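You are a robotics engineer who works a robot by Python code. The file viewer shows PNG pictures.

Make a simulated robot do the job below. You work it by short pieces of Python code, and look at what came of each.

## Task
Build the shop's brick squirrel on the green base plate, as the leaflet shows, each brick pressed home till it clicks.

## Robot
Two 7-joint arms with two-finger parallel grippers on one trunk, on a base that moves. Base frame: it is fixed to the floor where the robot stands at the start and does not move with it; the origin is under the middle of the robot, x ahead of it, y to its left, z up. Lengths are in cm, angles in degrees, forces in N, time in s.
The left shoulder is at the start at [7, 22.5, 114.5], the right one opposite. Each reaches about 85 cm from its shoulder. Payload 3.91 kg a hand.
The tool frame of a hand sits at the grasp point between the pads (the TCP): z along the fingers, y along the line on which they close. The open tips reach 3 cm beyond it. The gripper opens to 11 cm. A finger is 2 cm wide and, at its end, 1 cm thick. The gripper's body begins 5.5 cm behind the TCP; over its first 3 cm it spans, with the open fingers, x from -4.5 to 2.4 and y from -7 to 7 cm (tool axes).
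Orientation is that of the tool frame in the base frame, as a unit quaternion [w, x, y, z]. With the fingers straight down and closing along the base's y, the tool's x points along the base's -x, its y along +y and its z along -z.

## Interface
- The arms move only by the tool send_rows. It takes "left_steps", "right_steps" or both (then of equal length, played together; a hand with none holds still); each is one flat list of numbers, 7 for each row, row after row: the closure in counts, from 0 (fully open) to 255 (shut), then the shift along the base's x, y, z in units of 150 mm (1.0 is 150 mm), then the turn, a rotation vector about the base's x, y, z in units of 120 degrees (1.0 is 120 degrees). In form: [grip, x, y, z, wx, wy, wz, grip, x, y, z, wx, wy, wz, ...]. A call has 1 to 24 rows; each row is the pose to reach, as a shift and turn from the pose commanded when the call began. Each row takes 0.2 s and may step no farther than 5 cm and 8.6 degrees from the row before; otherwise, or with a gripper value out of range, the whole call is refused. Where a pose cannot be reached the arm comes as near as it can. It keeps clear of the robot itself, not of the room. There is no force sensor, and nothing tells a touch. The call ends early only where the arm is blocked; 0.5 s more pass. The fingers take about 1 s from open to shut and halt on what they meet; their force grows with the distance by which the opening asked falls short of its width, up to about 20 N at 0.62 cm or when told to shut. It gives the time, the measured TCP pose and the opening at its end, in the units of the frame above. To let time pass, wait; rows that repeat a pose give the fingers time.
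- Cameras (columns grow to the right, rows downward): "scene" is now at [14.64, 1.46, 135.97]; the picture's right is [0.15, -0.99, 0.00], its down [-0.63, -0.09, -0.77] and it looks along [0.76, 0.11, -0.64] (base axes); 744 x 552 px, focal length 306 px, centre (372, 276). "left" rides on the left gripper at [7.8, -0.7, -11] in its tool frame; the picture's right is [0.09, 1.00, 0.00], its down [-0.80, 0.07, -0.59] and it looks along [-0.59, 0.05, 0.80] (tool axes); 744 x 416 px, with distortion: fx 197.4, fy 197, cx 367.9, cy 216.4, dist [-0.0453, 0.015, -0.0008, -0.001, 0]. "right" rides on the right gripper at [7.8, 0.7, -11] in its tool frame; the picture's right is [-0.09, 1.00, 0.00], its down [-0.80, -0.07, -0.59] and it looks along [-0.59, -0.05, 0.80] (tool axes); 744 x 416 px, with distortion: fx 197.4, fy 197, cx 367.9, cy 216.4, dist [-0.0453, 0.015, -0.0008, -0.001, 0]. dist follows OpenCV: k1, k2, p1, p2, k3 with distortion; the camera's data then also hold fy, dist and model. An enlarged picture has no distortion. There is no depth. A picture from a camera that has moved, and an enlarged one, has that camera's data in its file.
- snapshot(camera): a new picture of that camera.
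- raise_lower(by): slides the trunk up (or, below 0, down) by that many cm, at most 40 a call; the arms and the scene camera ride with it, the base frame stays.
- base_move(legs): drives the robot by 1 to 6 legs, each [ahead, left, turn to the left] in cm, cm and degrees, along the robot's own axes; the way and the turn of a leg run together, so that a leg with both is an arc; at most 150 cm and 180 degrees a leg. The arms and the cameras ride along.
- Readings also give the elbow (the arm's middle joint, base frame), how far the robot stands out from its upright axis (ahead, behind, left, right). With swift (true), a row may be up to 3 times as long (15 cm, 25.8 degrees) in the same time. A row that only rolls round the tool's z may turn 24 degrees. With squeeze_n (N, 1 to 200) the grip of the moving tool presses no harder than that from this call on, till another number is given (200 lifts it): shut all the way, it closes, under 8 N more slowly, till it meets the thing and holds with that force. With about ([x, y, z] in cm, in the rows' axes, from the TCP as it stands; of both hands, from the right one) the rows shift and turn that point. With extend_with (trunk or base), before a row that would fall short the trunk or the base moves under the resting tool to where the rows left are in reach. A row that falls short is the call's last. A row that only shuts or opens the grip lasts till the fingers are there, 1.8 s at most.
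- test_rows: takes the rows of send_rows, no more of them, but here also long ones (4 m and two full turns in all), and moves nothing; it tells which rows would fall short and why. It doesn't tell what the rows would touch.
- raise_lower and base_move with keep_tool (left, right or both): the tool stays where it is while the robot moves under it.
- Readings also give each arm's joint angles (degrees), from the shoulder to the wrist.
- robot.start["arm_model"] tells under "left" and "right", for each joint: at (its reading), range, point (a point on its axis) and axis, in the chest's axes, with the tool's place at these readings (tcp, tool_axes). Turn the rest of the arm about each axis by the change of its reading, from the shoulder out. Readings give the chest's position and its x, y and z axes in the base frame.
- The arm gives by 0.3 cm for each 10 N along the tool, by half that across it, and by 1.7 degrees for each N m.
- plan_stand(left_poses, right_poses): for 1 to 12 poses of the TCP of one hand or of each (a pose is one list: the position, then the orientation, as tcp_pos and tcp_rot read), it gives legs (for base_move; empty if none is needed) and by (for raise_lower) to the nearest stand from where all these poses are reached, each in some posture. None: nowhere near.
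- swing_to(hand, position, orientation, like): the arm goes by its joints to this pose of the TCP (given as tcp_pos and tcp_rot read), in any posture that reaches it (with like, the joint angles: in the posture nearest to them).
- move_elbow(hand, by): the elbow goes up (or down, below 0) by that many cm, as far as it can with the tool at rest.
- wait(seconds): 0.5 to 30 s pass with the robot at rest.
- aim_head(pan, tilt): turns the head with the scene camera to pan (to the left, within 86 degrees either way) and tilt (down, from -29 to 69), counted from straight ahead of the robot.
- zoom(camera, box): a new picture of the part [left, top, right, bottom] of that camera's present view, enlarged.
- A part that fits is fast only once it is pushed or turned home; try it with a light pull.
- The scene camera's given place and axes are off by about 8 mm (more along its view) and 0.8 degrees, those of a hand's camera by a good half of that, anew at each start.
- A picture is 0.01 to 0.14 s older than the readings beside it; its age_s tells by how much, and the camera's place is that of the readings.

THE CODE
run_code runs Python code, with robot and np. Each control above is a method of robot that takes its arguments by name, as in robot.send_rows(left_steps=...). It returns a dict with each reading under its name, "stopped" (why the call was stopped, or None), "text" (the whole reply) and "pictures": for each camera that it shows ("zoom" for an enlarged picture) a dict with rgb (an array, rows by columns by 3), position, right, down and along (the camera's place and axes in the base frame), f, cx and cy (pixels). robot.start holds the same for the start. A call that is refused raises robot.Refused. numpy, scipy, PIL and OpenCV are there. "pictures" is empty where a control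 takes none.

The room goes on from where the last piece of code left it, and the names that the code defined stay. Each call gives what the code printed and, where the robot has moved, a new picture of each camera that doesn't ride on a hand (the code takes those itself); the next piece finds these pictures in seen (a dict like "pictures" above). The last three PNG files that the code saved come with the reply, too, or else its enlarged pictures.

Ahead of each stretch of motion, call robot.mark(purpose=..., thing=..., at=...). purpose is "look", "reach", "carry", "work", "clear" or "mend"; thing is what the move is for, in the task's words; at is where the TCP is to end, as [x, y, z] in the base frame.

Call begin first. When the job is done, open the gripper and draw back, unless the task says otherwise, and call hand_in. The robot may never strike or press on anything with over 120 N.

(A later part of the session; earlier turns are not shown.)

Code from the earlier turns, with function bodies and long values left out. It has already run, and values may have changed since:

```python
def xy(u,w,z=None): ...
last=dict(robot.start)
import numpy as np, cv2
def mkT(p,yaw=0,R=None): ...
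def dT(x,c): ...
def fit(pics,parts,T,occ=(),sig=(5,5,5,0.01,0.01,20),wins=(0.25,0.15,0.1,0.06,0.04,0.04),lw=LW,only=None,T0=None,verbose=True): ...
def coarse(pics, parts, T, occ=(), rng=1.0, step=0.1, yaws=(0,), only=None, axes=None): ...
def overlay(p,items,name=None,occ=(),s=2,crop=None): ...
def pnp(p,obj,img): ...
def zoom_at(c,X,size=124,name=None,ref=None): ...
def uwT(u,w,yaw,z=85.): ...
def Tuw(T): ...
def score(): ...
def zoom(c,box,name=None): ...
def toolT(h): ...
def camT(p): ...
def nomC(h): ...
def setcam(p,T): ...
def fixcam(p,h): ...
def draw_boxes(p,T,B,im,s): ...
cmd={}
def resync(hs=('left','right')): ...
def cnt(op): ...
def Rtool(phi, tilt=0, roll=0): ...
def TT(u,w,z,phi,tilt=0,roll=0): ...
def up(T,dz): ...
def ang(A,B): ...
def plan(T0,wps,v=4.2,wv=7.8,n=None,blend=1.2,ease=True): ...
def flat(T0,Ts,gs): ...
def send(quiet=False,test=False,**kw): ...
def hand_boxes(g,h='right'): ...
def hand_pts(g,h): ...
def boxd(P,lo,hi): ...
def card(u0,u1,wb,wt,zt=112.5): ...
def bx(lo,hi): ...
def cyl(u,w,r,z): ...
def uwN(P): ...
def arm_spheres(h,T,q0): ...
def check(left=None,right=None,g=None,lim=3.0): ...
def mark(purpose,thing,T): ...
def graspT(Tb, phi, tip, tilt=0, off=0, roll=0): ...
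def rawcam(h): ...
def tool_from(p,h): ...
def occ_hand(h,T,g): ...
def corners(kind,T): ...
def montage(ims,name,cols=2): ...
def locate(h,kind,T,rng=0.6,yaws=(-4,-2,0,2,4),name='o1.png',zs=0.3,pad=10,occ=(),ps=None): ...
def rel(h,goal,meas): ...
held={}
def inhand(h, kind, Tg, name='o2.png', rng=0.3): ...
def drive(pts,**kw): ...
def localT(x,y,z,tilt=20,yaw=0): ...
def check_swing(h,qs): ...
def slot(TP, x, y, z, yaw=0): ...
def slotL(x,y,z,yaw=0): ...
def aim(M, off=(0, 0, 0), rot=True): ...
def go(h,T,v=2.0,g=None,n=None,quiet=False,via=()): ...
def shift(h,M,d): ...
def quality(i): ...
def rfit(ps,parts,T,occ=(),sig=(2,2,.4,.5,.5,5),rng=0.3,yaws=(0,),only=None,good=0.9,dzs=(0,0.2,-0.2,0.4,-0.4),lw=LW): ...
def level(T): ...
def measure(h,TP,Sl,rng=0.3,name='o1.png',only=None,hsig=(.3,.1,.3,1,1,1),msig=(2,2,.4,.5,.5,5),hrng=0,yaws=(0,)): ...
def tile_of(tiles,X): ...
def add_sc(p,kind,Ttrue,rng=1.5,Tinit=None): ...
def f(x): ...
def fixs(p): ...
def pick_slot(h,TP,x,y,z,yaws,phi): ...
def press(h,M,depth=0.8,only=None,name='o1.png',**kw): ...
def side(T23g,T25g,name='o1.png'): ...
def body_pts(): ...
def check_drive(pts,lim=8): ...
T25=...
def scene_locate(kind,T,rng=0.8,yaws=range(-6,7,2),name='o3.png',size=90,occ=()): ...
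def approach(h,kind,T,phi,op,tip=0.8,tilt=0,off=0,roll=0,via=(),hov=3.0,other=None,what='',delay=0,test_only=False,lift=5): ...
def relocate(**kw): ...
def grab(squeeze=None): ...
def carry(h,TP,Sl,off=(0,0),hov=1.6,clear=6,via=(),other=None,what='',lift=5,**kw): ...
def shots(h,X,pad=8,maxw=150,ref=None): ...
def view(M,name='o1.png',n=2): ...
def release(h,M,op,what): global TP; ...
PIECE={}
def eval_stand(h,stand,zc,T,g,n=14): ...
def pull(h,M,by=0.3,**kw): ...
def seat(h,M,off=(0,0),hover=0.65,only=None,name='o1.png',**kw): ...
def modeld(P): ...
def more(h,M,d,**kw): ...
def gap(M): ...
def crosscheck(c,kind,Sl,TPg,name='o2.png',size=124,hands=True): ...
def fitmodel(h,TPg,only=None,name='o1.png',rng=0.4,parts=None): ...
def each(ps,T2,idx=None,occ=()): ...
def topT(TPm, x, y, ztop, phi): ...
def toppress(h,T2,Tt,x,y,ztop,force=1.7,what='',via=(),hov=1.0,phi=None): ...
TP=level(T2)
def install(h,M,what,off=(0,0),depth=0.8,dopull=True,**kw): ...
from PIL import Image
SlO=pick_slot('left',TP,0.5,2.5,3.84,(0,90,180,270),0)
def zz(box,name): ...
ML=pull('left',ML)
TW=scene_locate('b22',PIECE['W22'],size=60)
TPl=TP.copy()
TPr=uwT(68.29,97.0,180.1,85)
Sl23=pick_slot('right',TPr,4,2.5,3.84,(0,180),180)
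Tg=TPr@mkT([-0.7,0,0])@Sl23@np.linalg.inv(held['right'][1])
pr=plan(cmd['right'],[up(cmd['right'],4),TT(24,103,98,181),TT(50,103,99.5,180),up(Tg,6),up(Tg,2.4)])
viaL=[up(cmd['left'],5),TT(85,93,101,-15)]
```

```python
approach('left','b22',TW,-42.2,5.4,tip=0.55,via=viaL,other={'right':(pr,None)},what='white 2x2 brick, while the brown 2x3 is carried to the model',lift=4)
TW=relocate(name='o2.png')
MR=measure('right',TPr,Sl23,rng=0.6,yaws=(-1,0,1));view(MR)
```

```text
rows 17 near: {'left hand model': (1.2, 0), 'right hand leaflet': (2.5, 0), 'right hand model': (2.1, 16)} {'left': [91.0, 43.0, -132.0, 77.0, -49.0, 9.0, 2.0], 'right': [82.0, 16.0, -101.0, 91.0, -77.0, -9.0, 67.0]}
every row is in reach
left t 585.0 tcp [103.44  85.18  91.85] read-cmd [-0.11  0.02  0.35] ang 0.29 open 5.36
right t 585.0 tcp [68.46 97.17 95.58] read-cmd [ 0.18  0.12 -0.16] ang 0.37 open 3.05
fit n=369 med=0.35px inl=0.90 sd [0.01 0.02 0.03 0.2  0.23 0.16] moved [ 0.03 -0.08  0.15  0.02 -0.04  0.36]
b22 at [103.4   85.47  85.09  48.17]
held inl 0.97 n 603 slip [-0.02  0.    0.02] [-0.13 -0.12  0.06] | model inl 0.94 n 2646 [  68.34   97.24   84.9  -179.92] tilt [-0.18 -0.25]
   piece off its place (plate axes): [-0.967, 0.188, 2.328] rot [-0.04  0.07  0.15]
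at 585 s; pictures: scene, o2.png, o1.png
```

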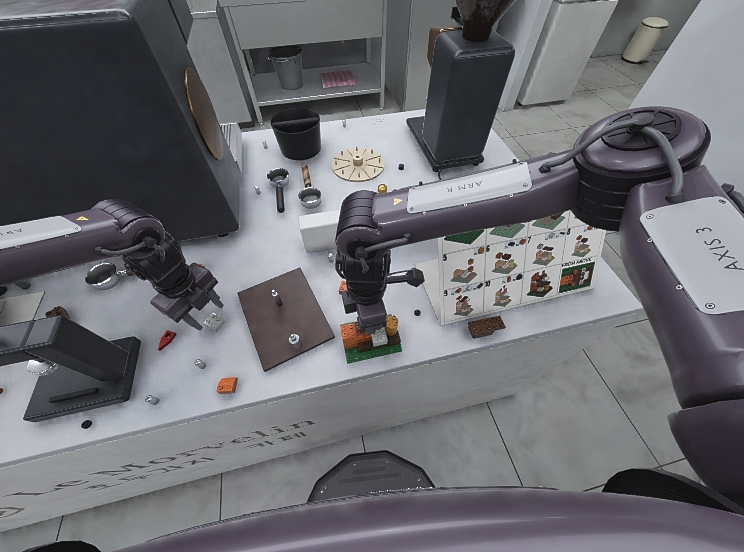

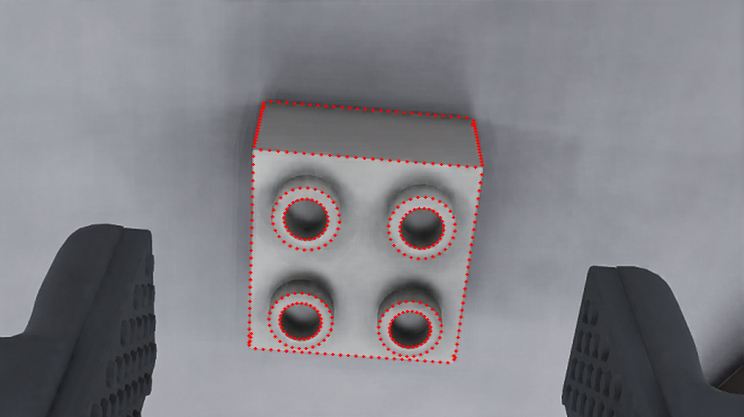

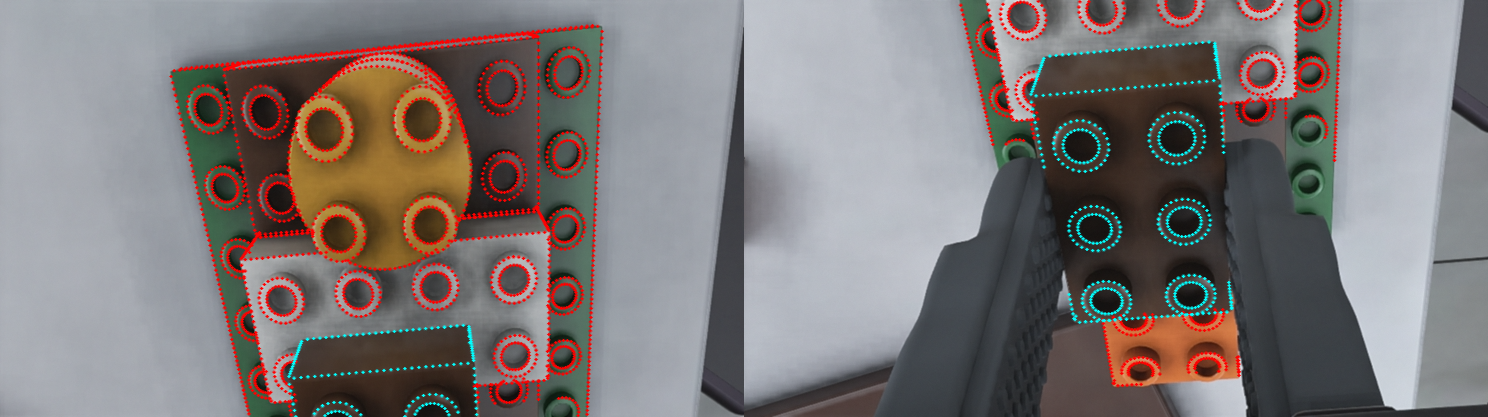

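```python
grab()
mark('carry','brown 2x3 brick onto the body (step 6)',MR['TP']@Sl23@np.linalg.inv(held['right'][1]))
MR,ok=install('right',MR,'brown 2x3 brick (step 6)',off=(-0.15,0),depth=0.85,dopull=False)
```

```text
left t 587.0 tcp [103.39  85.34  88.38] read-cmd [ 0.03 -0.1   0.14] ang 0.23 open 3.09
fit n=307 med=0.42px inl=0.90 sd [0.01 0.02 0.03 0.27 0.34 0.21] moved [ 0.   -0.1   0.19  0.25  0.23  0.21]
in hand [-0.1  -0.    3.36] change [-0.1  -0.   -0.19] [-0.23 -0.25 -0.2 ]
held inl 0.97 n 648 slip [-0.01  0.    0.01] [-0.01 -0.05 -0.05] | model inl 0.94 n 1991 [  68.3    97.22   84.89 -179.89] tilt [ 0.01 -0.22]
   piece off its place (plate axes): [-0.056, 0.019, 0.764] rot [ 0.31 -0.01 -0.32]
held inl 0.97 n 646 slip [0. 0. 0.] [-0.06  0.02  0.01] | model inl 0.93 n 2064 [  68.45   97.26   85.02 -179.93] tilt [-0.07 -0.24]
   piece off its place (plate axes): [-0.027, -0.002, 0.313] rot [ 0.26 -0.04 -0.19]
right t 589.7 tcp [67.57 97.34 93.29] read-cmd [0.17 0.07 0.96] ang 0.33 open 3.06
held inl 0.97 n 650 slip [-0.    0.01 -0.02] [-0.38 -0.32 -0.11] | model inl 0.91 n 2102 [ 68.37  97.18  85.05 179.99] tilt [-0.09 -0.3 ]
   piece off its place (plate axes): [-0.027, 0.002, -0.032] rot [-0.08  0.3  -0.03]
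   gap on axis -0.004 inl 0.97
OK [ 0.05 -0.01  3.86]
at 590 s; pictures: scene, o2.png, o1.png
```

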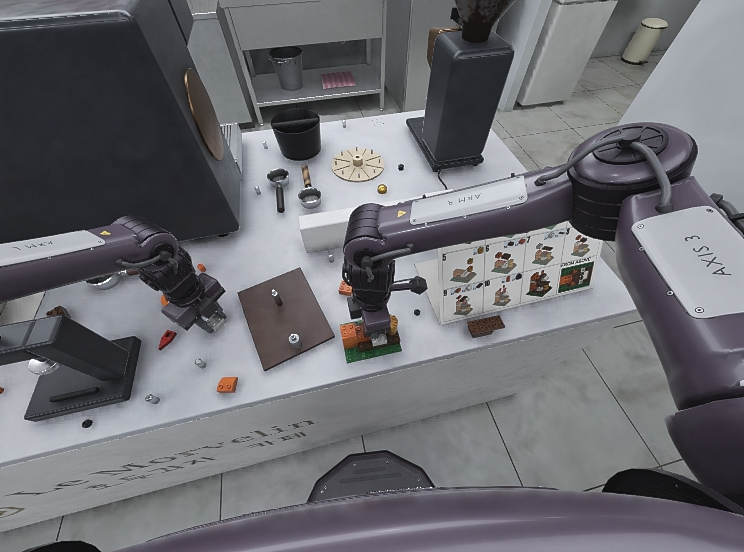

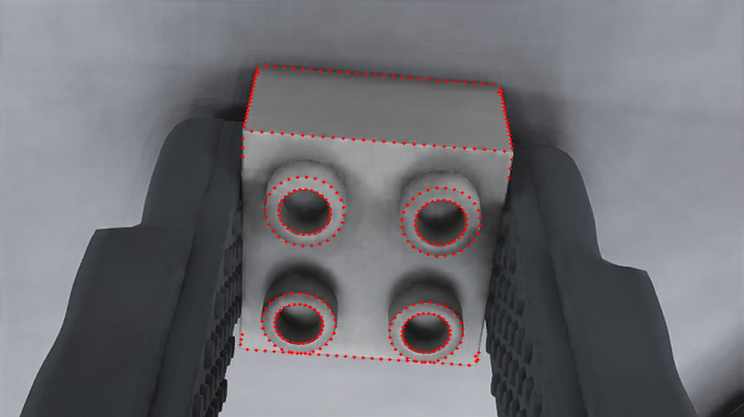

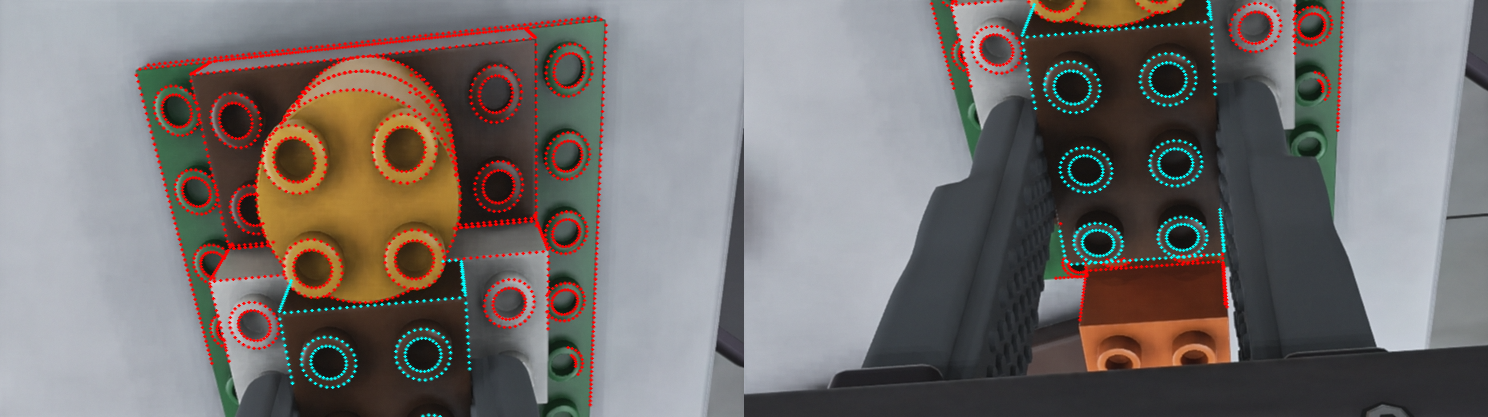

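```python
MR=pull('right',MR,by=0.4);gap(MR)
print(Tuw(T25))
T25s=scene_locate('p25',T25,rng=1.2,yaws=range(-4,5,2),size=60)
```

```text
held inl 0.97 n 614 slip [-0.01 -0.    0.01] [ 0.05 -0.1   0.03] | model inl 0.90 n 2101 [ 68.31  97.41  85.2  179.8 ] tilt [-0.09 -0.34]
   piece off its place (plate axes): [-0.033, 0.005, -0.039] rot [-0.07  0.41 -0.05]
   model lifted by 0.15
   gap on axis -0.008 inl 0.97
[ 41.72 101.18  87.41 179.39]
scene p25 [ 41.71 101.51  87.7  179.18] 0.94
at 591 s; pictures: scene, o3.png
```

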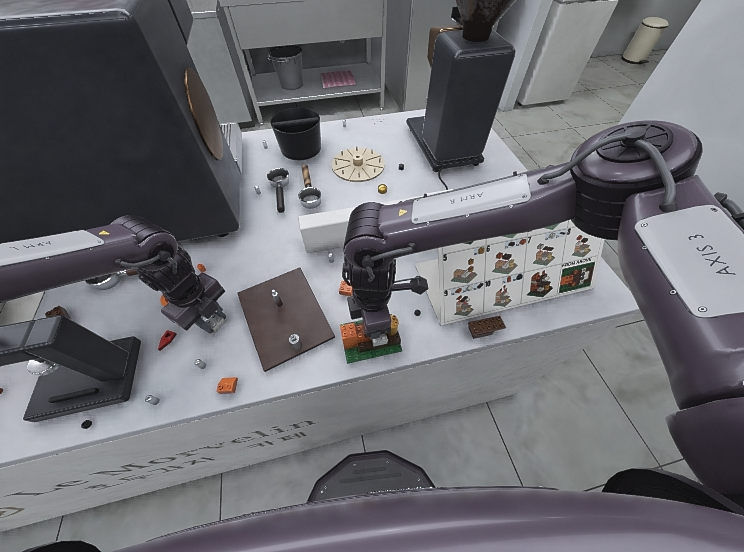

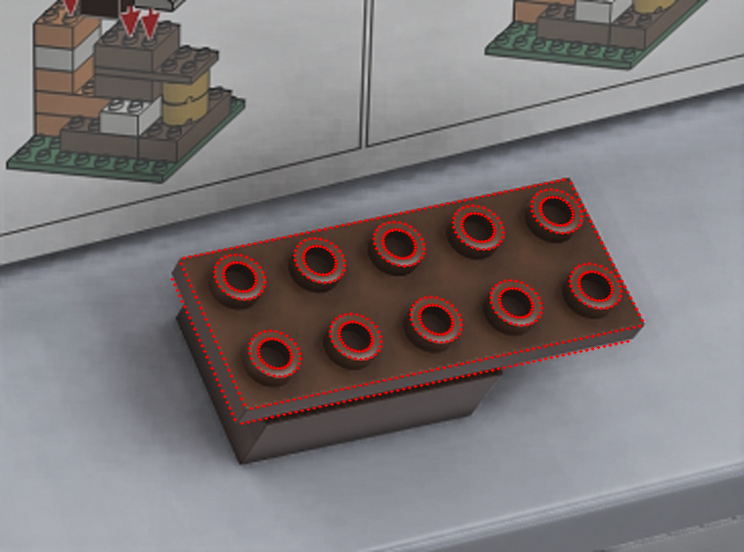

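```python
release('right',MR,4.6,'brown 2x3 brick (step 6)')
TPr=TP.copy();print(Tuw(TPr))
dLR=np.array(Tuw(TPl))[:2]-np.array([68.34,97.24]);print(dLR)
c=Tuw(TPr);TPl=uwT(c[0]+dLR[0],c[1]+dLR[1],c[3],85)
SlW=pick_slot('left',TPl,0.5,2.5,5.76,(0,90,180,270),0)
TgW=TPl@SlW@np.linalg.inv(held['left'][1]);print(Tuw(TgW))
pl=plan(cmd['left'],[up(cmd['left'],6),TT(92,91,101.5,-20),up(TgW,6),up(TgW,1.6)])
viaR=[up(cmd['right'],5),TT(52,102.5,100,180)]
T25s=uwT(41.7,101.3,179.3,87.4)
approach('right','p25',T25s,179.3,4.6,tip=0.08,via=viaR,other={'left':(pl,None)},test_only=True,lift=4)
```

```text
[ 68.31  97.41  85.   179.8 ]
[-0.38  0.  ]
[72.82 97.37 94.76 -0.42]
rows 13 near: {'right hand model': (0.8, 0), 'right hand leaflet': (1.3, 12), 'left hand model': (1.5, 12)} {'left': [88.0, 14.0, -108.0, 94.0, -72.0, -3.0, 86.0], 'right': [92.0, 55.0, -126.0, 101.0, -56.0, -5.0, 38.0]}
every row is in reach
at 592 s; pictures: scene
```

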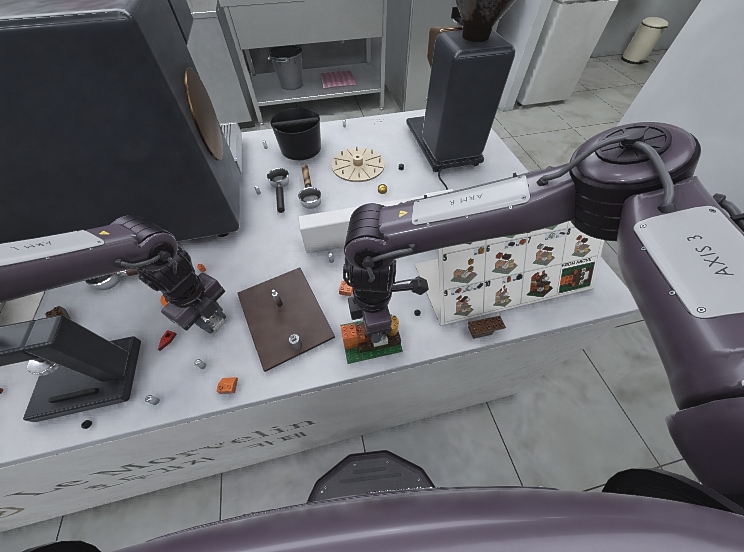

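```python
approach('right','p25',T25s,179.3,4.6,tip=0.08,via=viaR,other={'left':(pl,None)},what='brown 2x5 plate (step 7), while the white 2x2 comes to the tail',lift=4)
T25=relocate(name='o2.png',zs=0.5)
ML=measure('left',TPl,SlW,rng=0.6,yaws=(-1,0,1));view(ML)
```

```text
rows 13 near: {'right hand model': (0.8, 0), 'right hand leaflet': (1.3, 12), 'left hand model': (1.5, 12)} {'left': [88.0, 14.0, -108.0, 94.0, -72.0, -3.0, 86.0], 'right': [92.0, 55.0, -126.0, 101.0, -56.0, -5.0, 38.0]}
every row is in reach
left t 595.4 tcp [72.9  97.4  96.67] read-cmd [0.08 0.03 0.31] ang 0.13 open 3.09
right t 595.4 tcp [ 41.75 101.3   93.58] read-cmd [0.05 0.   0.1 ] ang 0.16 open 4.55
fit n=783 med=0.24px inl=0.97 sd [0.01 0.01 0.02 0.18 0.19 0.05] moved [ 0.06 -0.03 -0.17  0.16 -0.17  0.02]
p25 at [ 41.62 101.32  87.23 179.32]
held inl 0.95 n 655 slip [-0.   -0.01 -0.  ] [ 0.01 -0.25  0.07] | model inl 0.94 n 2111 [  67.9    97.33   85.   -179.98] tilt [ 0.01 -0.05]
   piece off its place (plate axes): [-0.137, -0.096, 1.761] rot [ 0.08 -0.35 -0.29]
at 595 s; pictures: scene, o2.png, o1.png
```

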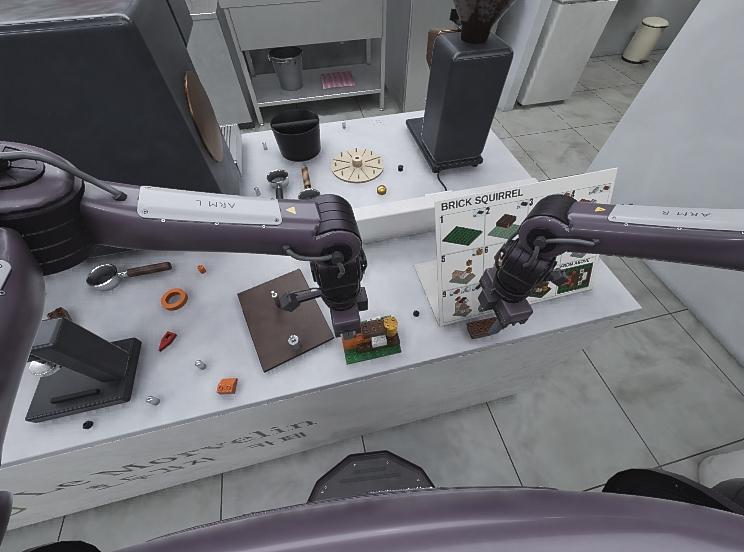

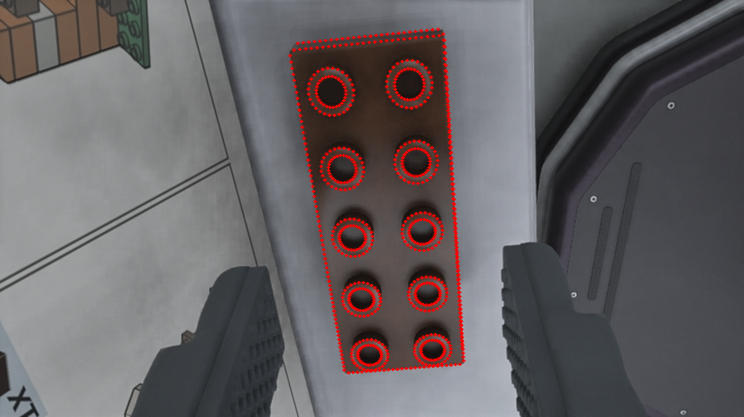

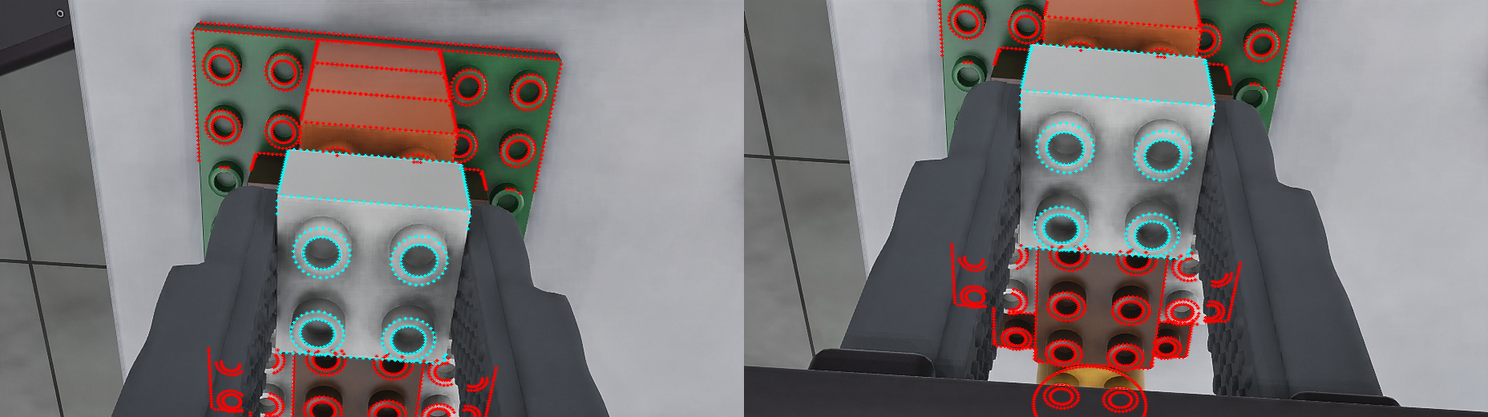

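```python
def descend(dz=0):
    a=approach.last;h=a['h'];T=a['T']
    gT=graspT(T,Tuw(T)[3]+a['dphi'],a['tip'],tilt=a['tilt'],off=a['off'],roll=a['roll']);g=rel(h,up(gT,dz),tool_from(locate.ps[0],h))
    go(h,g,v=2.2)
    a['T']=T=locate(h,a['kind'],T,rng=0.3,yaws=(0,),zs=0.5,name='o2.png')
    gT=graspT(T,Tuw(T)[3]+a['dphi'],a['tip'],tilt=a['tilt'],off=a['off'],roll=a['roll'])
    Tt=tool_from(locate.ps[0],h);print('piece in tool',(np.linalg.inv(Tt)@T)[:3,3],'wanted',(np.linalg.inv(gT)@T)[:3,3])
    return Tt,gT
Tt_,gT_=descend()
mark('carry','white 2x2 brick onto the tail (step 7)',TgW)
ML,ok=install('left',ML,'white 2x2 brick (step 7)',depth=0.8,dopull=False)
```

```text
right t 596.3 tcp [ 41.35 101.19  90.32] read-cmd [-0.07 -0.06  0.08] ang 0.29 open 4.55
fit n=1493 med=0.29px inl=0.96 sd [0.01 0.01 0.01 0.12 0.13 0.04] moved [-0.05 -0.    0.05  0.07 -0.2   0.01]
p25 at [ 41.66 101.21  87.28 179.32]
piece in tool [-0.17  0.03  2.96] wanted [-0.    0.    3.08]
held inl 0.95 n 663 slip [-0.  0.  0.] [-0.03 -0.01 -0.01] | model inl 0.94 n 1814 [  68.07   97.39   84.95 -179.93] tilt [ 0.11 -0.07]
   piece off its place (plate axes): [0.063, -0.053, 0.578] rot [-0.03  0.2   0.19]
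held inl 0.95 n 661 slip [ 0. -0. -0.] [ 0.03 -0.01 -0.  ] | model inl 0.93 n 1792 [  67.82   97.37   85.19 -179.99] tilt [0.01 0.02]
   piece off its place (plate axes): [0.005, -0.009, 0.364] rot [-0.06  0.03  0.18]
left t 599.7 tcp [72.79 97.25 94.6 ] read-cmd [0.07 0.03 0.89] ang 0.29 open 3.15
held inl 0.96 n 665 slip [ 0.01 -0.   -0.11] [ 0.16 -0.19  0.1 ] | model inl 0.95 n 1825 [  67.94   97.36   84.99 -179.88] tilt [-0.08  0.1 ]
   piece off its place (plate axes): [0.006, -0.006, 0.006] rot [ 0.05 -0.29  0.11]
   gap on axis -0.001 inl 0.94
OK [-0.1  -0.01  3.25]
at 600 s; pictures: scene, o2.png, o1.png
```

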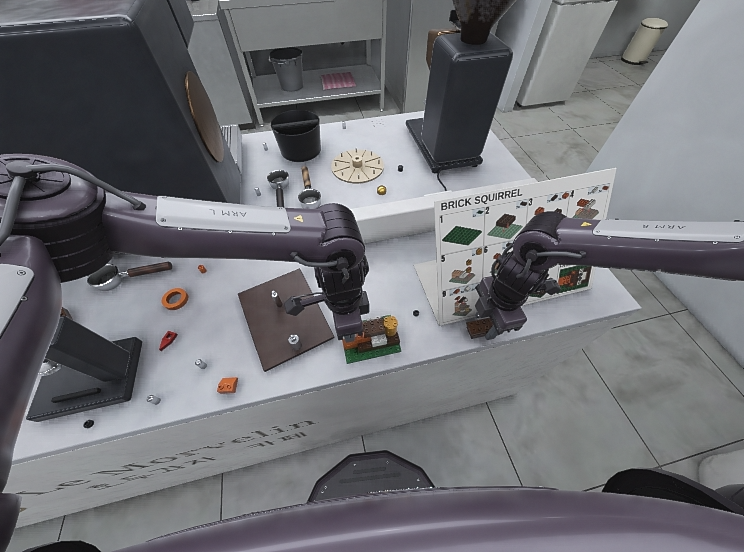

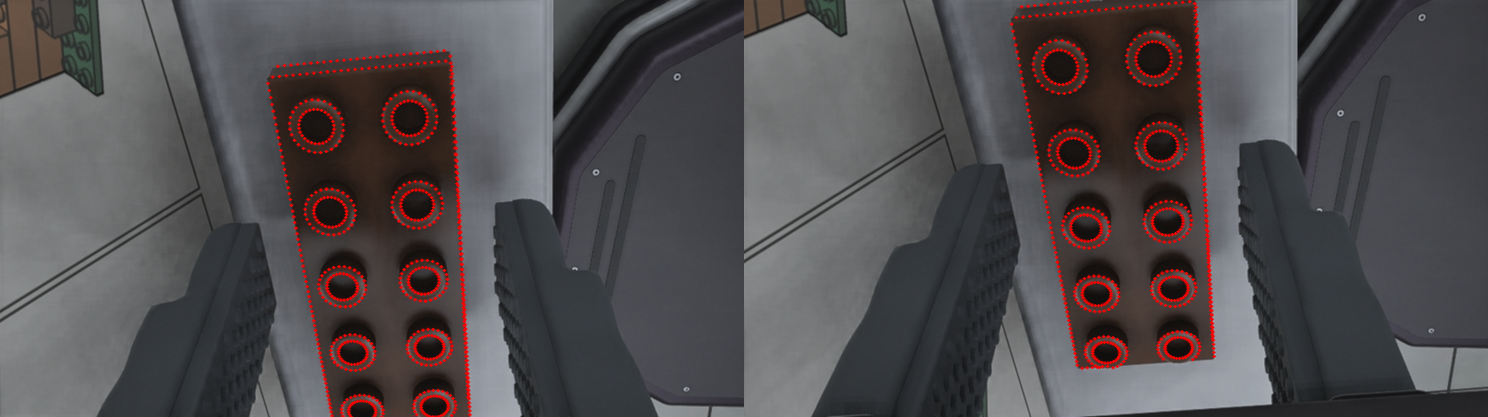

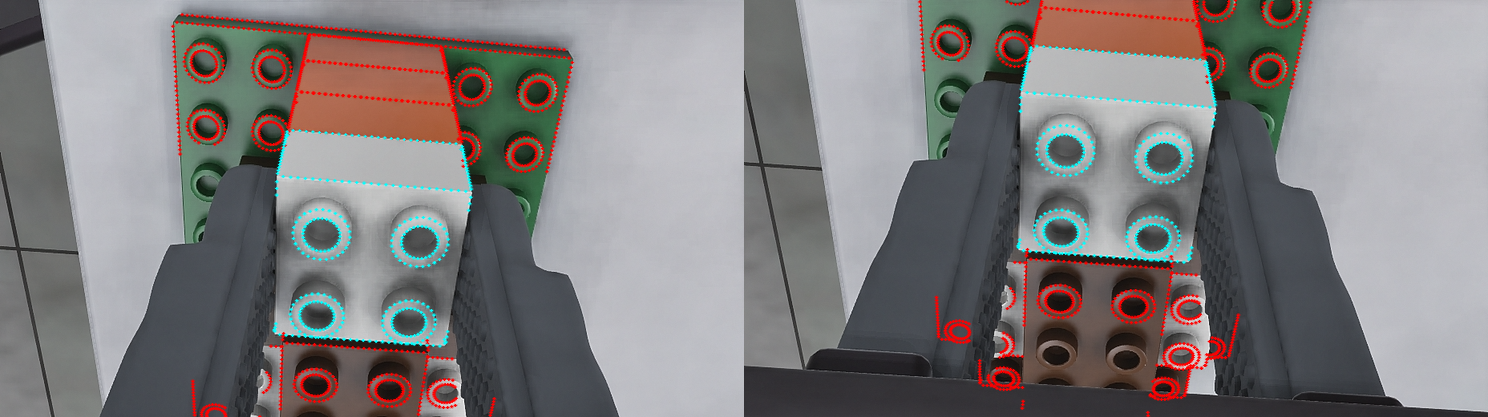

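```python
mark('reach','brown 2x5 plate (step 7)',cmd['right'])
send(right=([cmd['right']],[255]))
inhand('right','p25',np.linalg.inv(Tt_)@approach.last['T'])
ML=pull('left',ML,by=0.45);gap(ML)
TO1=scene_locate('b22',PIECE['O1'],size=60)
```

```text
right t 601.6 tcp [ 41.33 101.26  90.36] read-cmd [-0.09  0.01  0.12] ang 0.17 open 3.11
fit n=1451 med=0.26px inl=0.96 sd [0.01 0.01 0.01 0.14 0.14 0.03] moved [-0.   -0.01 -0.04  0.4  -0.52 -0.03]
in hand [-0.07 -0.02  3.01] change [ 0.1  -0.05  0.04] [-0.66 -0.04  0.03]
held inl 0.95 n 653 slip [ 0.   -0.   -0.04] [-0.03 -0.01  0.02] | model inl 0.96 n 1786 [  68.06   97.27   85.34 -179.92] tilt [-0.43  0.15]
   piece off its place (plate axes): [0.008, -0.005, 0.01] rot [-0.05 -0.3   0.09]
   model lifted by 0.35
   gap on axis 0.006 inl 0.94
scene b22 [ 71.16  83.27  84.89 -22.42] 0.69
at 603 s; pictures: scene, o2.png, o3.png
```

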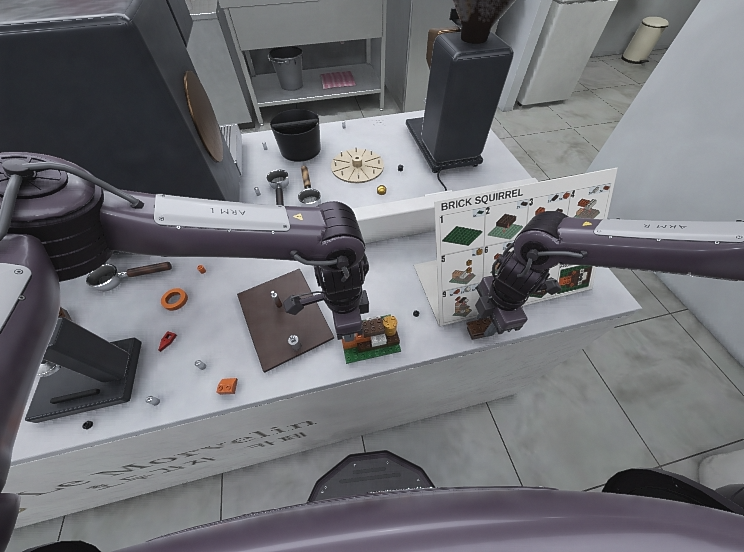

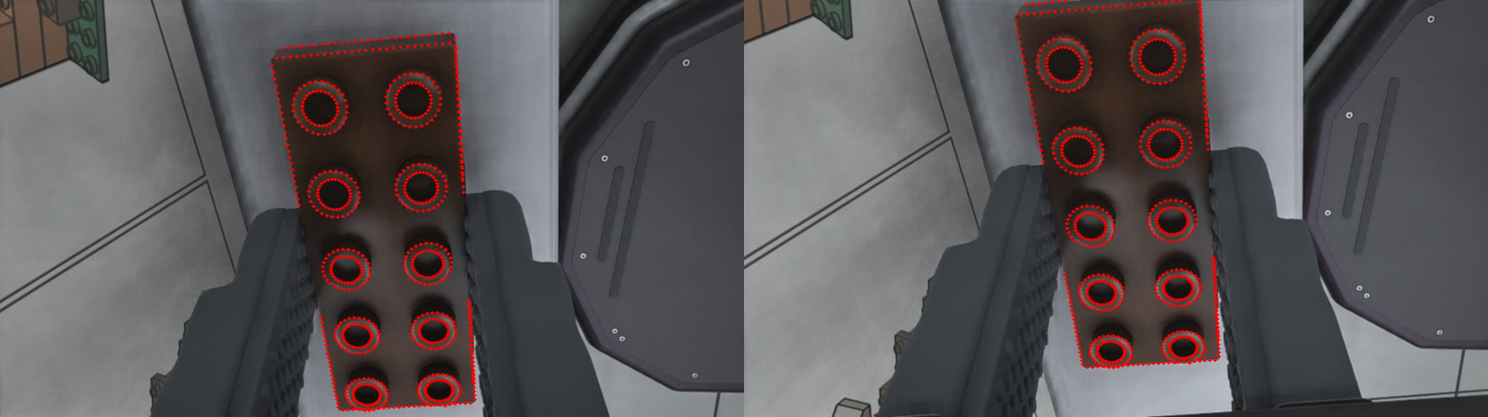

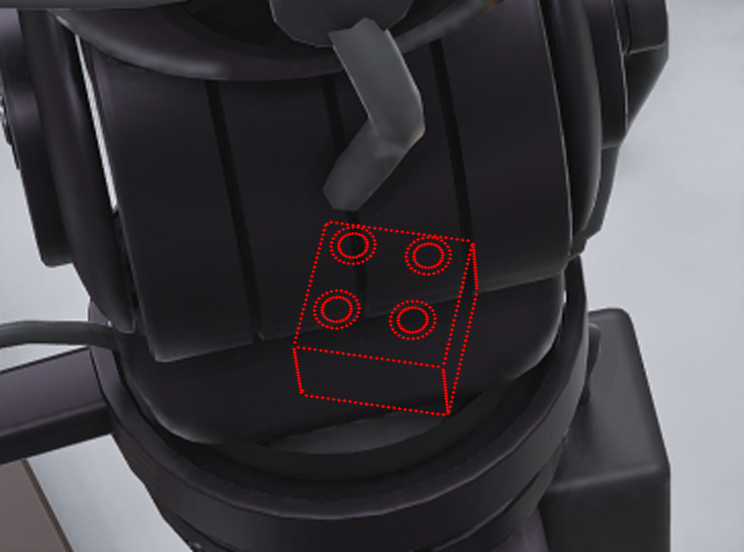

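```python
release('left',ML,4.6,'white 2x2 brick (step 7)')
TPl=TP.copy();print(Tuw(TPl))
TO1=uwT(71.2,82.6,-24.4,85)
viaL=[up(cmd['left'],3.2),TT(72.3,89,98.5,-12)]
approach('left','b22',TO1,-24.4,5.2,tip=0.6,via=viaL,test_only=True,lift=3)
```

```text
[  68.06   97.27   85.   -179.92]
rows 8 near: {'left hand model': (0.8, 0), 'right hand leaflet': (1.8, 7)} {'left': [82.0, -8.0, -131.0, 42.0, -55.0, 23.0, 42.0], 'right': [88.0, 56.0, -121.0, 100.0, -57.0, -7.0, 36.0]}
every row is in reach
at 603 s; pictures: scene
```

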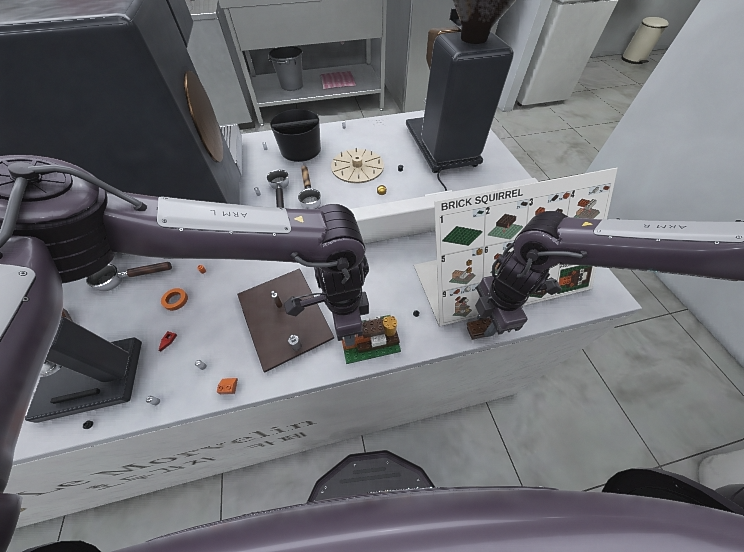

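```python
viaL=[up(cmd['left'],4.4),TT(72.3,89,99,-12)]
gT=graspT(TO1,-24.4,0.6)
t=send(test=True,left=(plan(cmd['left'],viaL+[up(gT,6),up(gT,-0.3)]),None));print(t)
if t.startswith('every'):
    approach('left','b22',TO1,-24.4,5.2,tip=0.6,via=viaL,lift=3,what='orange 2x2 brick (for step 8)')
    TO1=relocate(name='o2.png',rng=0.9)
    p=robot.snapshot(camera='left')['pictures']['left'];Image.fromarray(p['rgb']).resize((1488,832),Image.BICUBIC).save('o1.png')
```

```text
every row is in reach
rows 9 near: {'left hand model': (1.0, 0), 'right hand leaflet': (1.8, 8)} {'left': [82.0, -8.0, -131.0, 42.0, -56.0, 22.0, 42.0], 'right': [88.0, 56.0, -121.0, 100.0, -57.0, -7.0, 36.0]}
every row is in reach
left t 605.6 tcp [71.21 82.5  91.5 ] read-cmd [ 0.01 -0.1  -0.1 ] ang 0.30 open 5.18
fit n=346 med=0.34px inl=0.96 sd [0.01 0.01 0.03 0.19 0.22 0.16] moved [ 0.02 -0.02  0.08  0.25  0.08  0.16]
b22 at [ 71.07  83.02  85.08 -24.24]
at 606 s; pictures: scene, o2.png, o1.png
```

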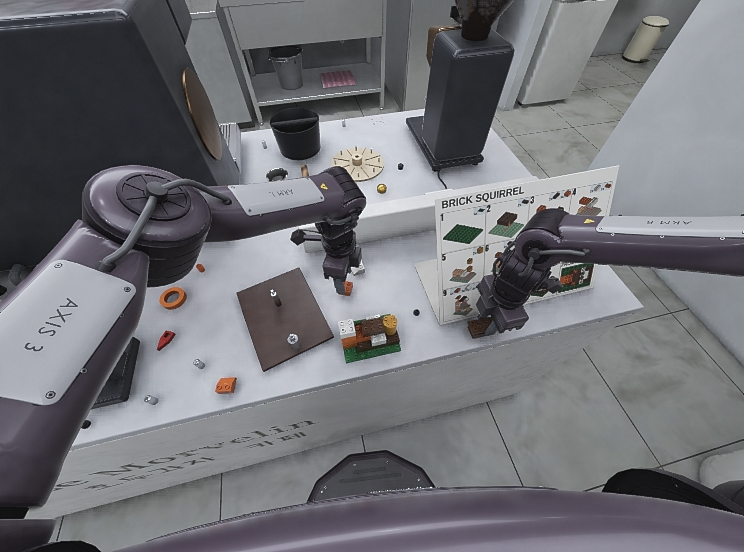

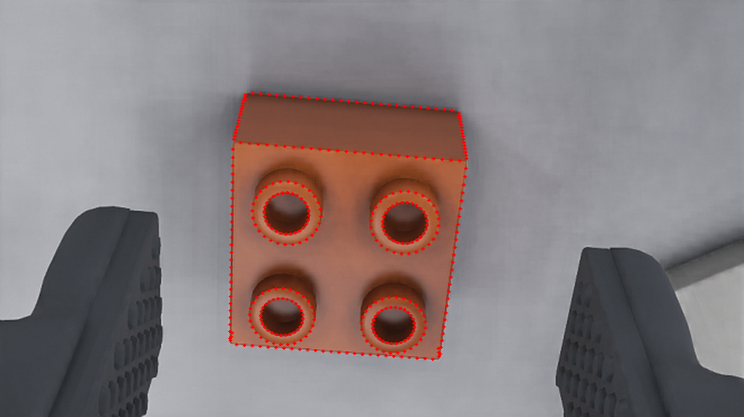

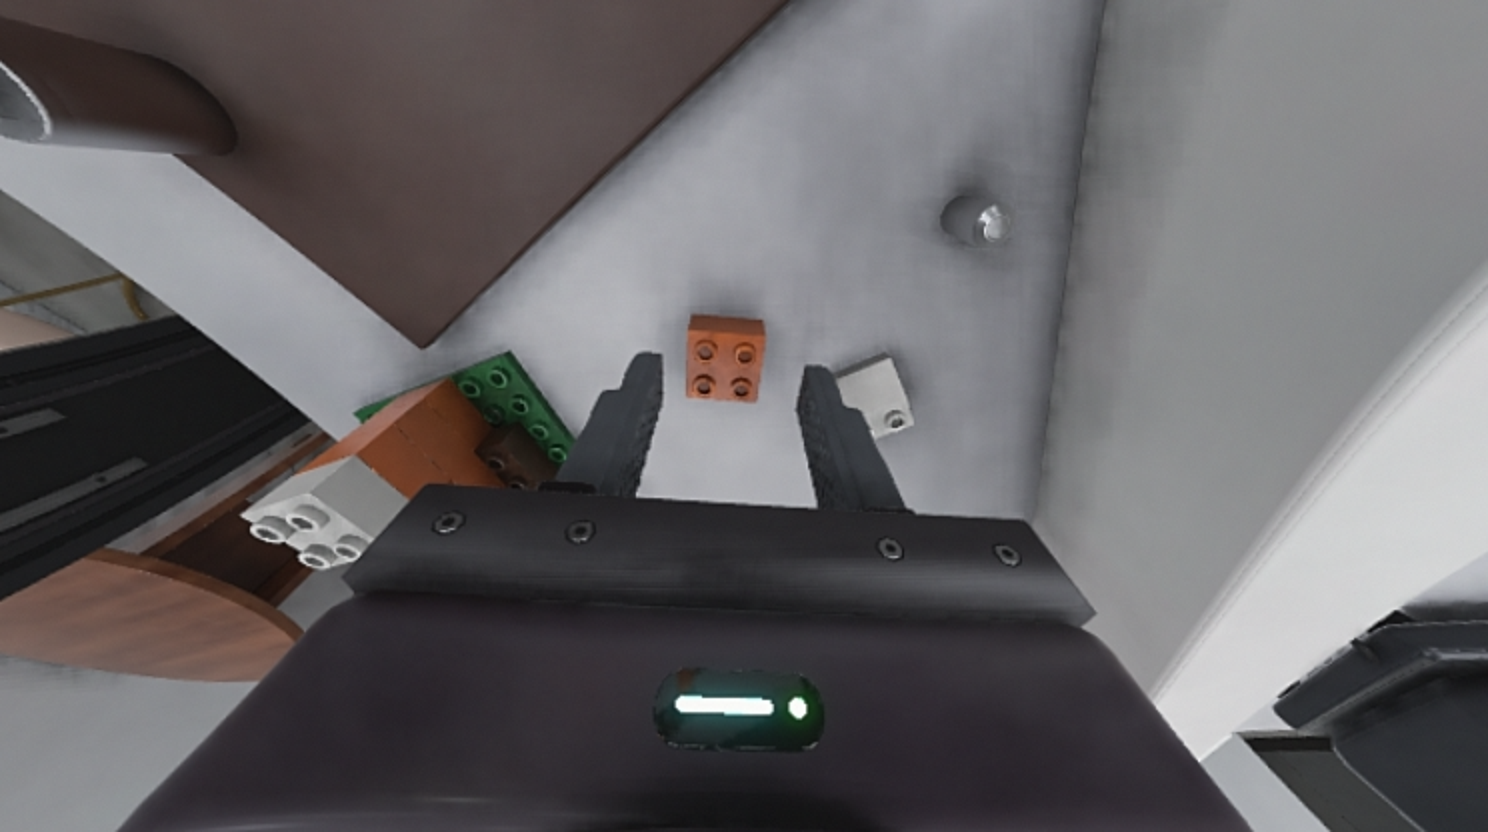

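```python
q=zoom_at('left',(TPl@slotL(0.5,2.5,4.5))[:3,3],size=170,name='o3.png')
ps0=locate.ps
TWS=locate('left','slope',uwT(66.8,76.8,12,85),rng=0.9,yaws=range(-10,11,2),name='o1.png',occ=[(b,toolT('left')) for b in hand_boxes(last['left_opening'],'left')])
locate.ps=ps0
grab()
```

```text
fit n=131 med=0.38px inl=0.93 sd [0.04 0.02 0.05 0.29 0.28 0.38] moved [-0.01  0.03 -0.08 -0.01  0.1  -1.3 ]
slope at [66.68 77.3  84.92  6.7 ]
left t 607.4 tcp [71.02 82.99 88.75] read-cmd [ 0.01 -0.06 -0.03] ang 0.21 open 3.07
fit n=303 med=0.28px inl=0.95 sd [0.01 0.02 0.02 0.23 0.34 0.22] moved [-0.01  0.05 -0.12  0.16  0.1   0.35]
in hand [-0.05 -0.01  3.72] change [-0.05 -0.01  0.12] [-0.05 -0.18 -0.35]
at 607 s; pictures: scene, o3.png, o1.png, o2.png
```

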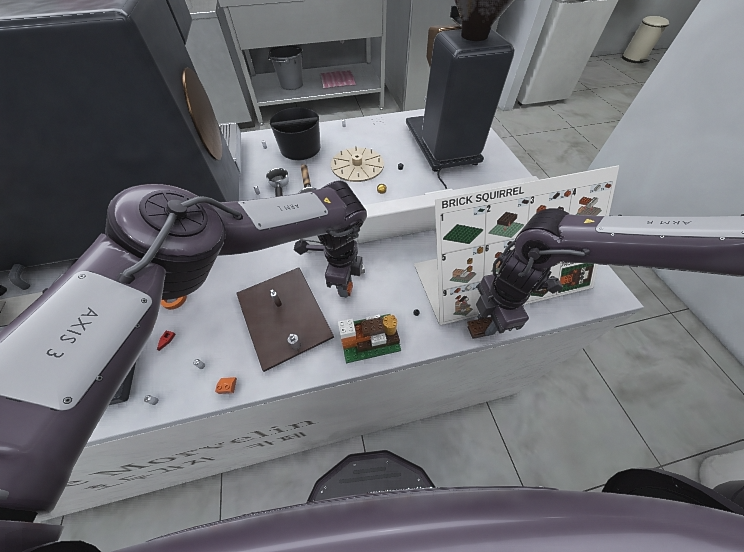

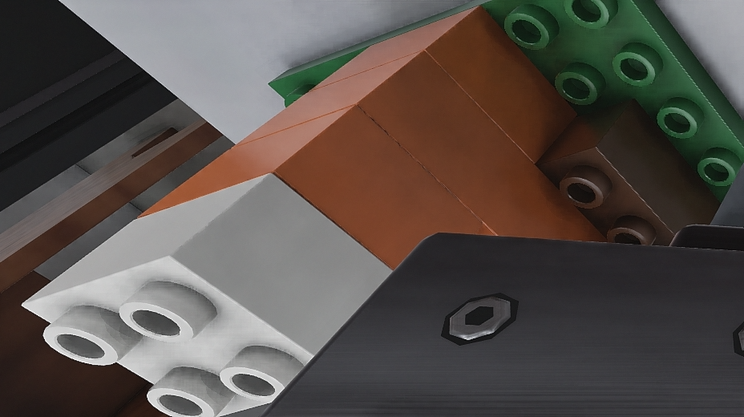

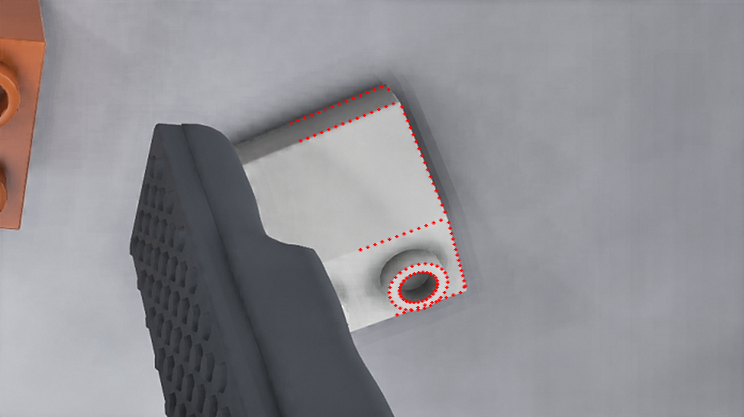

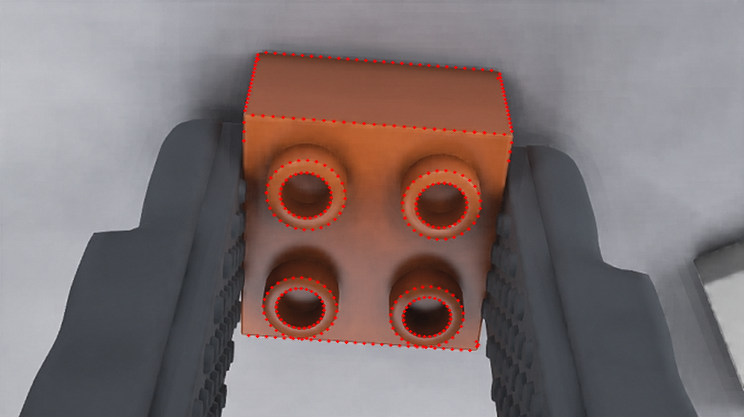

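```python
c=Tuw(TPl);TPr=uwT(c[0]-dLR[0],c[1]-dLR[1],c[3],85)
Sl25=pick_slot('right',TPr,5,2.5,5.76,(0,180),180)
pl=plan(cmd['left'],[up(cmd['left'],7),TT(75,86,100,-20),TT(87,95,101.5,-5)])
Tg=TPr@Sl25@np.linalg.inv(held['right'][1]);print(Tuw(Tg))
pr=[up(cmd['right'],0.3),up(cmd['right'],1.0)]+plan(up(cmd['right'],1.0),[up(cmd['right'],6),TT(51,102,99.5,180),up(Tg,5),up(Tg,1.6)])
print(len(pl),len(pr))
check(left=pl,right=pr+[Tg]);t=send(test=True,left=(pl,None),right=(pr,None));print(t)
for i in range(max(len(pl),len(pr))):
    a=pl[min(i,len(pl)-1)];b=pr[min(i,len(pr)-1)];print(i,np.round(Tuw(a),1),np.round(Tuw(b),1))
```

```text
[  65.98   97.35   94.41 -179.97]
9 12
rows 13 near: {'right hand leaflet': (1.9, 0), 'right hand model': (-0.0, 12)} {'left': [104.0, 40.0, -118.0, 111.0, -68.0, 3.0, 71.0], 'right': [90.0, 18.0, -113.0, 96.0, -66.0, -4.0, 70.0]}
every row is in reach
0 [ 71.   83.1  91.  -24.3] [ 41.4 101.2  90.5 179.4]
1 [ 71.1  83.1  94.7 -24.2] [ 41.4 101.2  91.2 179.4]
2 [ 72.6  84.3  97.5 -22.6] [ 41.4 101.2  93.6 179.4]
3 [ 75.   86.   99.7 -20. ] [ 42.7 101.4  96.6 179.5]
4 [ 77.8  88.1 100.4 -16.5] [ 46.4 101.6  97.9 179.7]
5 [ 80.8  90.3 100.7 -12.8] [ 50.1 101.9  99.1 179.9]
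6 [ 83.7  92.6 101.1  -9.1] [  53.8  101.1   99.5 -180. ]
7 [ 86.   94.2 101.4  -6.3] [  57.6  100.    99.5 -180. ]
8 [ 87.   95.  101.5  -5. ] [  61.3   98.8   99.4 -180. ]
9 [ 87.   95.  101.5  -5. ] [  64.9   97.7   99.2 -180. ]
10 [ 87.   95.  101.5  -5. ] [  66.    97.4   97.4 -180. ]
11 [ 87.   95.  101.5  -5. ] [  66.    97.4   96.  -180. ]
at 607 s; pictures: scene
```

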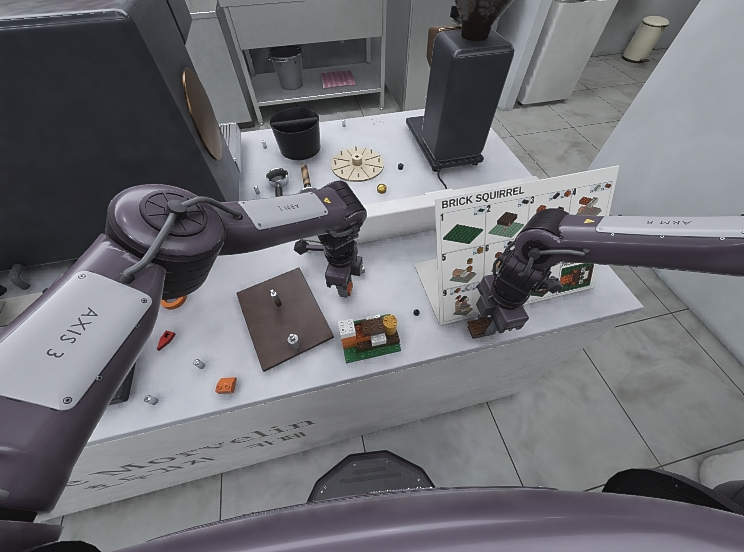

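```python
mark('carry','brown 2x5 plate onto the body (step 7)',Tg)
send(left=(pl,None),right=([pr[0],pr[1],up(pr[1],0.6)],None))
q=zoom_at('scene',xy(42,101.3,87),size=70,name='o1.png')
```

```text
left t 610.2 tcp [ 86.83  95.03 101.39] read-cmd [-0.17  0.03 -0.11] ang 0.18 open 3.07
right t 610.2 tcp [ 41.44 101.33  91.84] read-cmd [0.02 0.09 0.  ] ang 0.17 open 3.11
at 610 s; pictures: scene, o1.png
```

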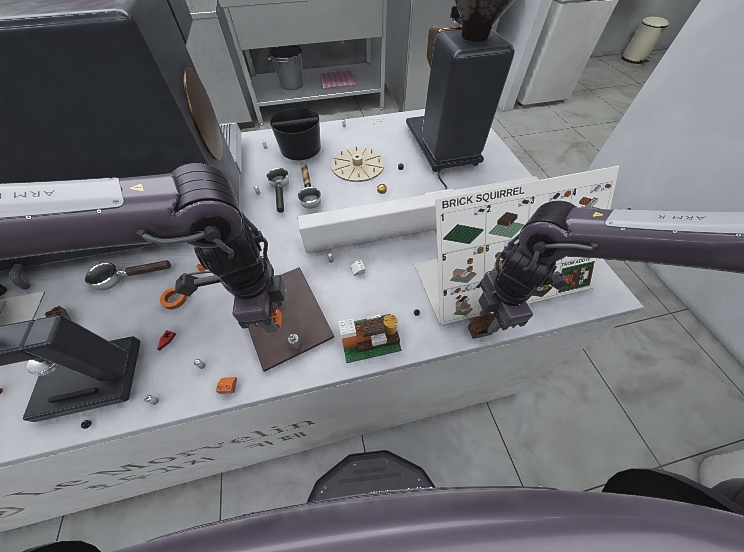

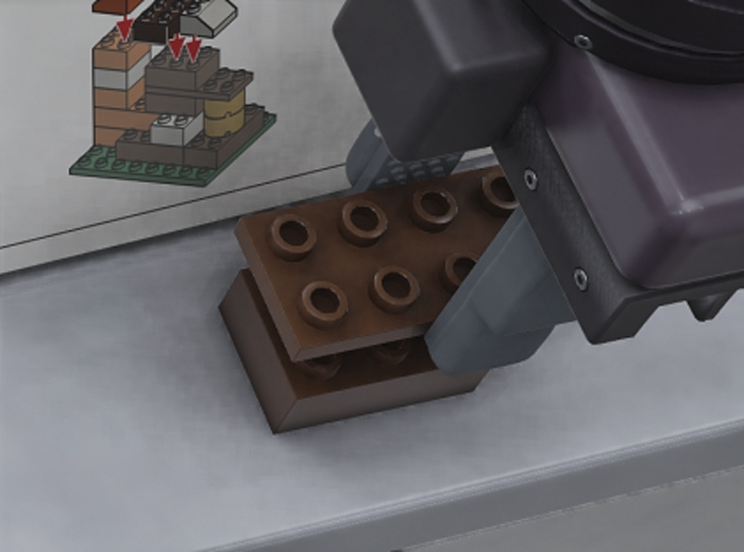

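```python
MR=carry('right',TPr,Sl25,hov=1.6,clear=5,via=[TT(51,102,99.5,180)],lift=4.5,what='brown 2x5 plate onto the body (step 7)',name=None)
view(MR)
```

```text
rows 11 near: {'right hand model': (-0.0, 10)} {'left': [102.0, 40.0, -115.0, 111.0, -71.0, 2.0, 71.0], 'right': [90.0, 18.0, -113.0, 96.0, -67.0, -4.0, 70.0]}
every row is in reach
right t 613.4 tcp [65.93 97.46 96.24] read-cmd [-0.05  0.1   0.23] ang 0.31 open 3.11
[90.5, 19.4, -111.5, 98.2, -68.8, -4.0, 70.9]
held inl 0.98 n 1035 slip [ 0.  0. -0.] [-0.14  0.05 -0.01] | model inl 0.95 n 1594 [ 68.37  97.02  84.84 179.95] tilt [-0.2 -0.1]
   piece off its place (plate axes): [-0.24, -0.192, 1.889] rot [ 0.07 -0.29  0.15]
at 613 s; pictures: scene, o1.png
```

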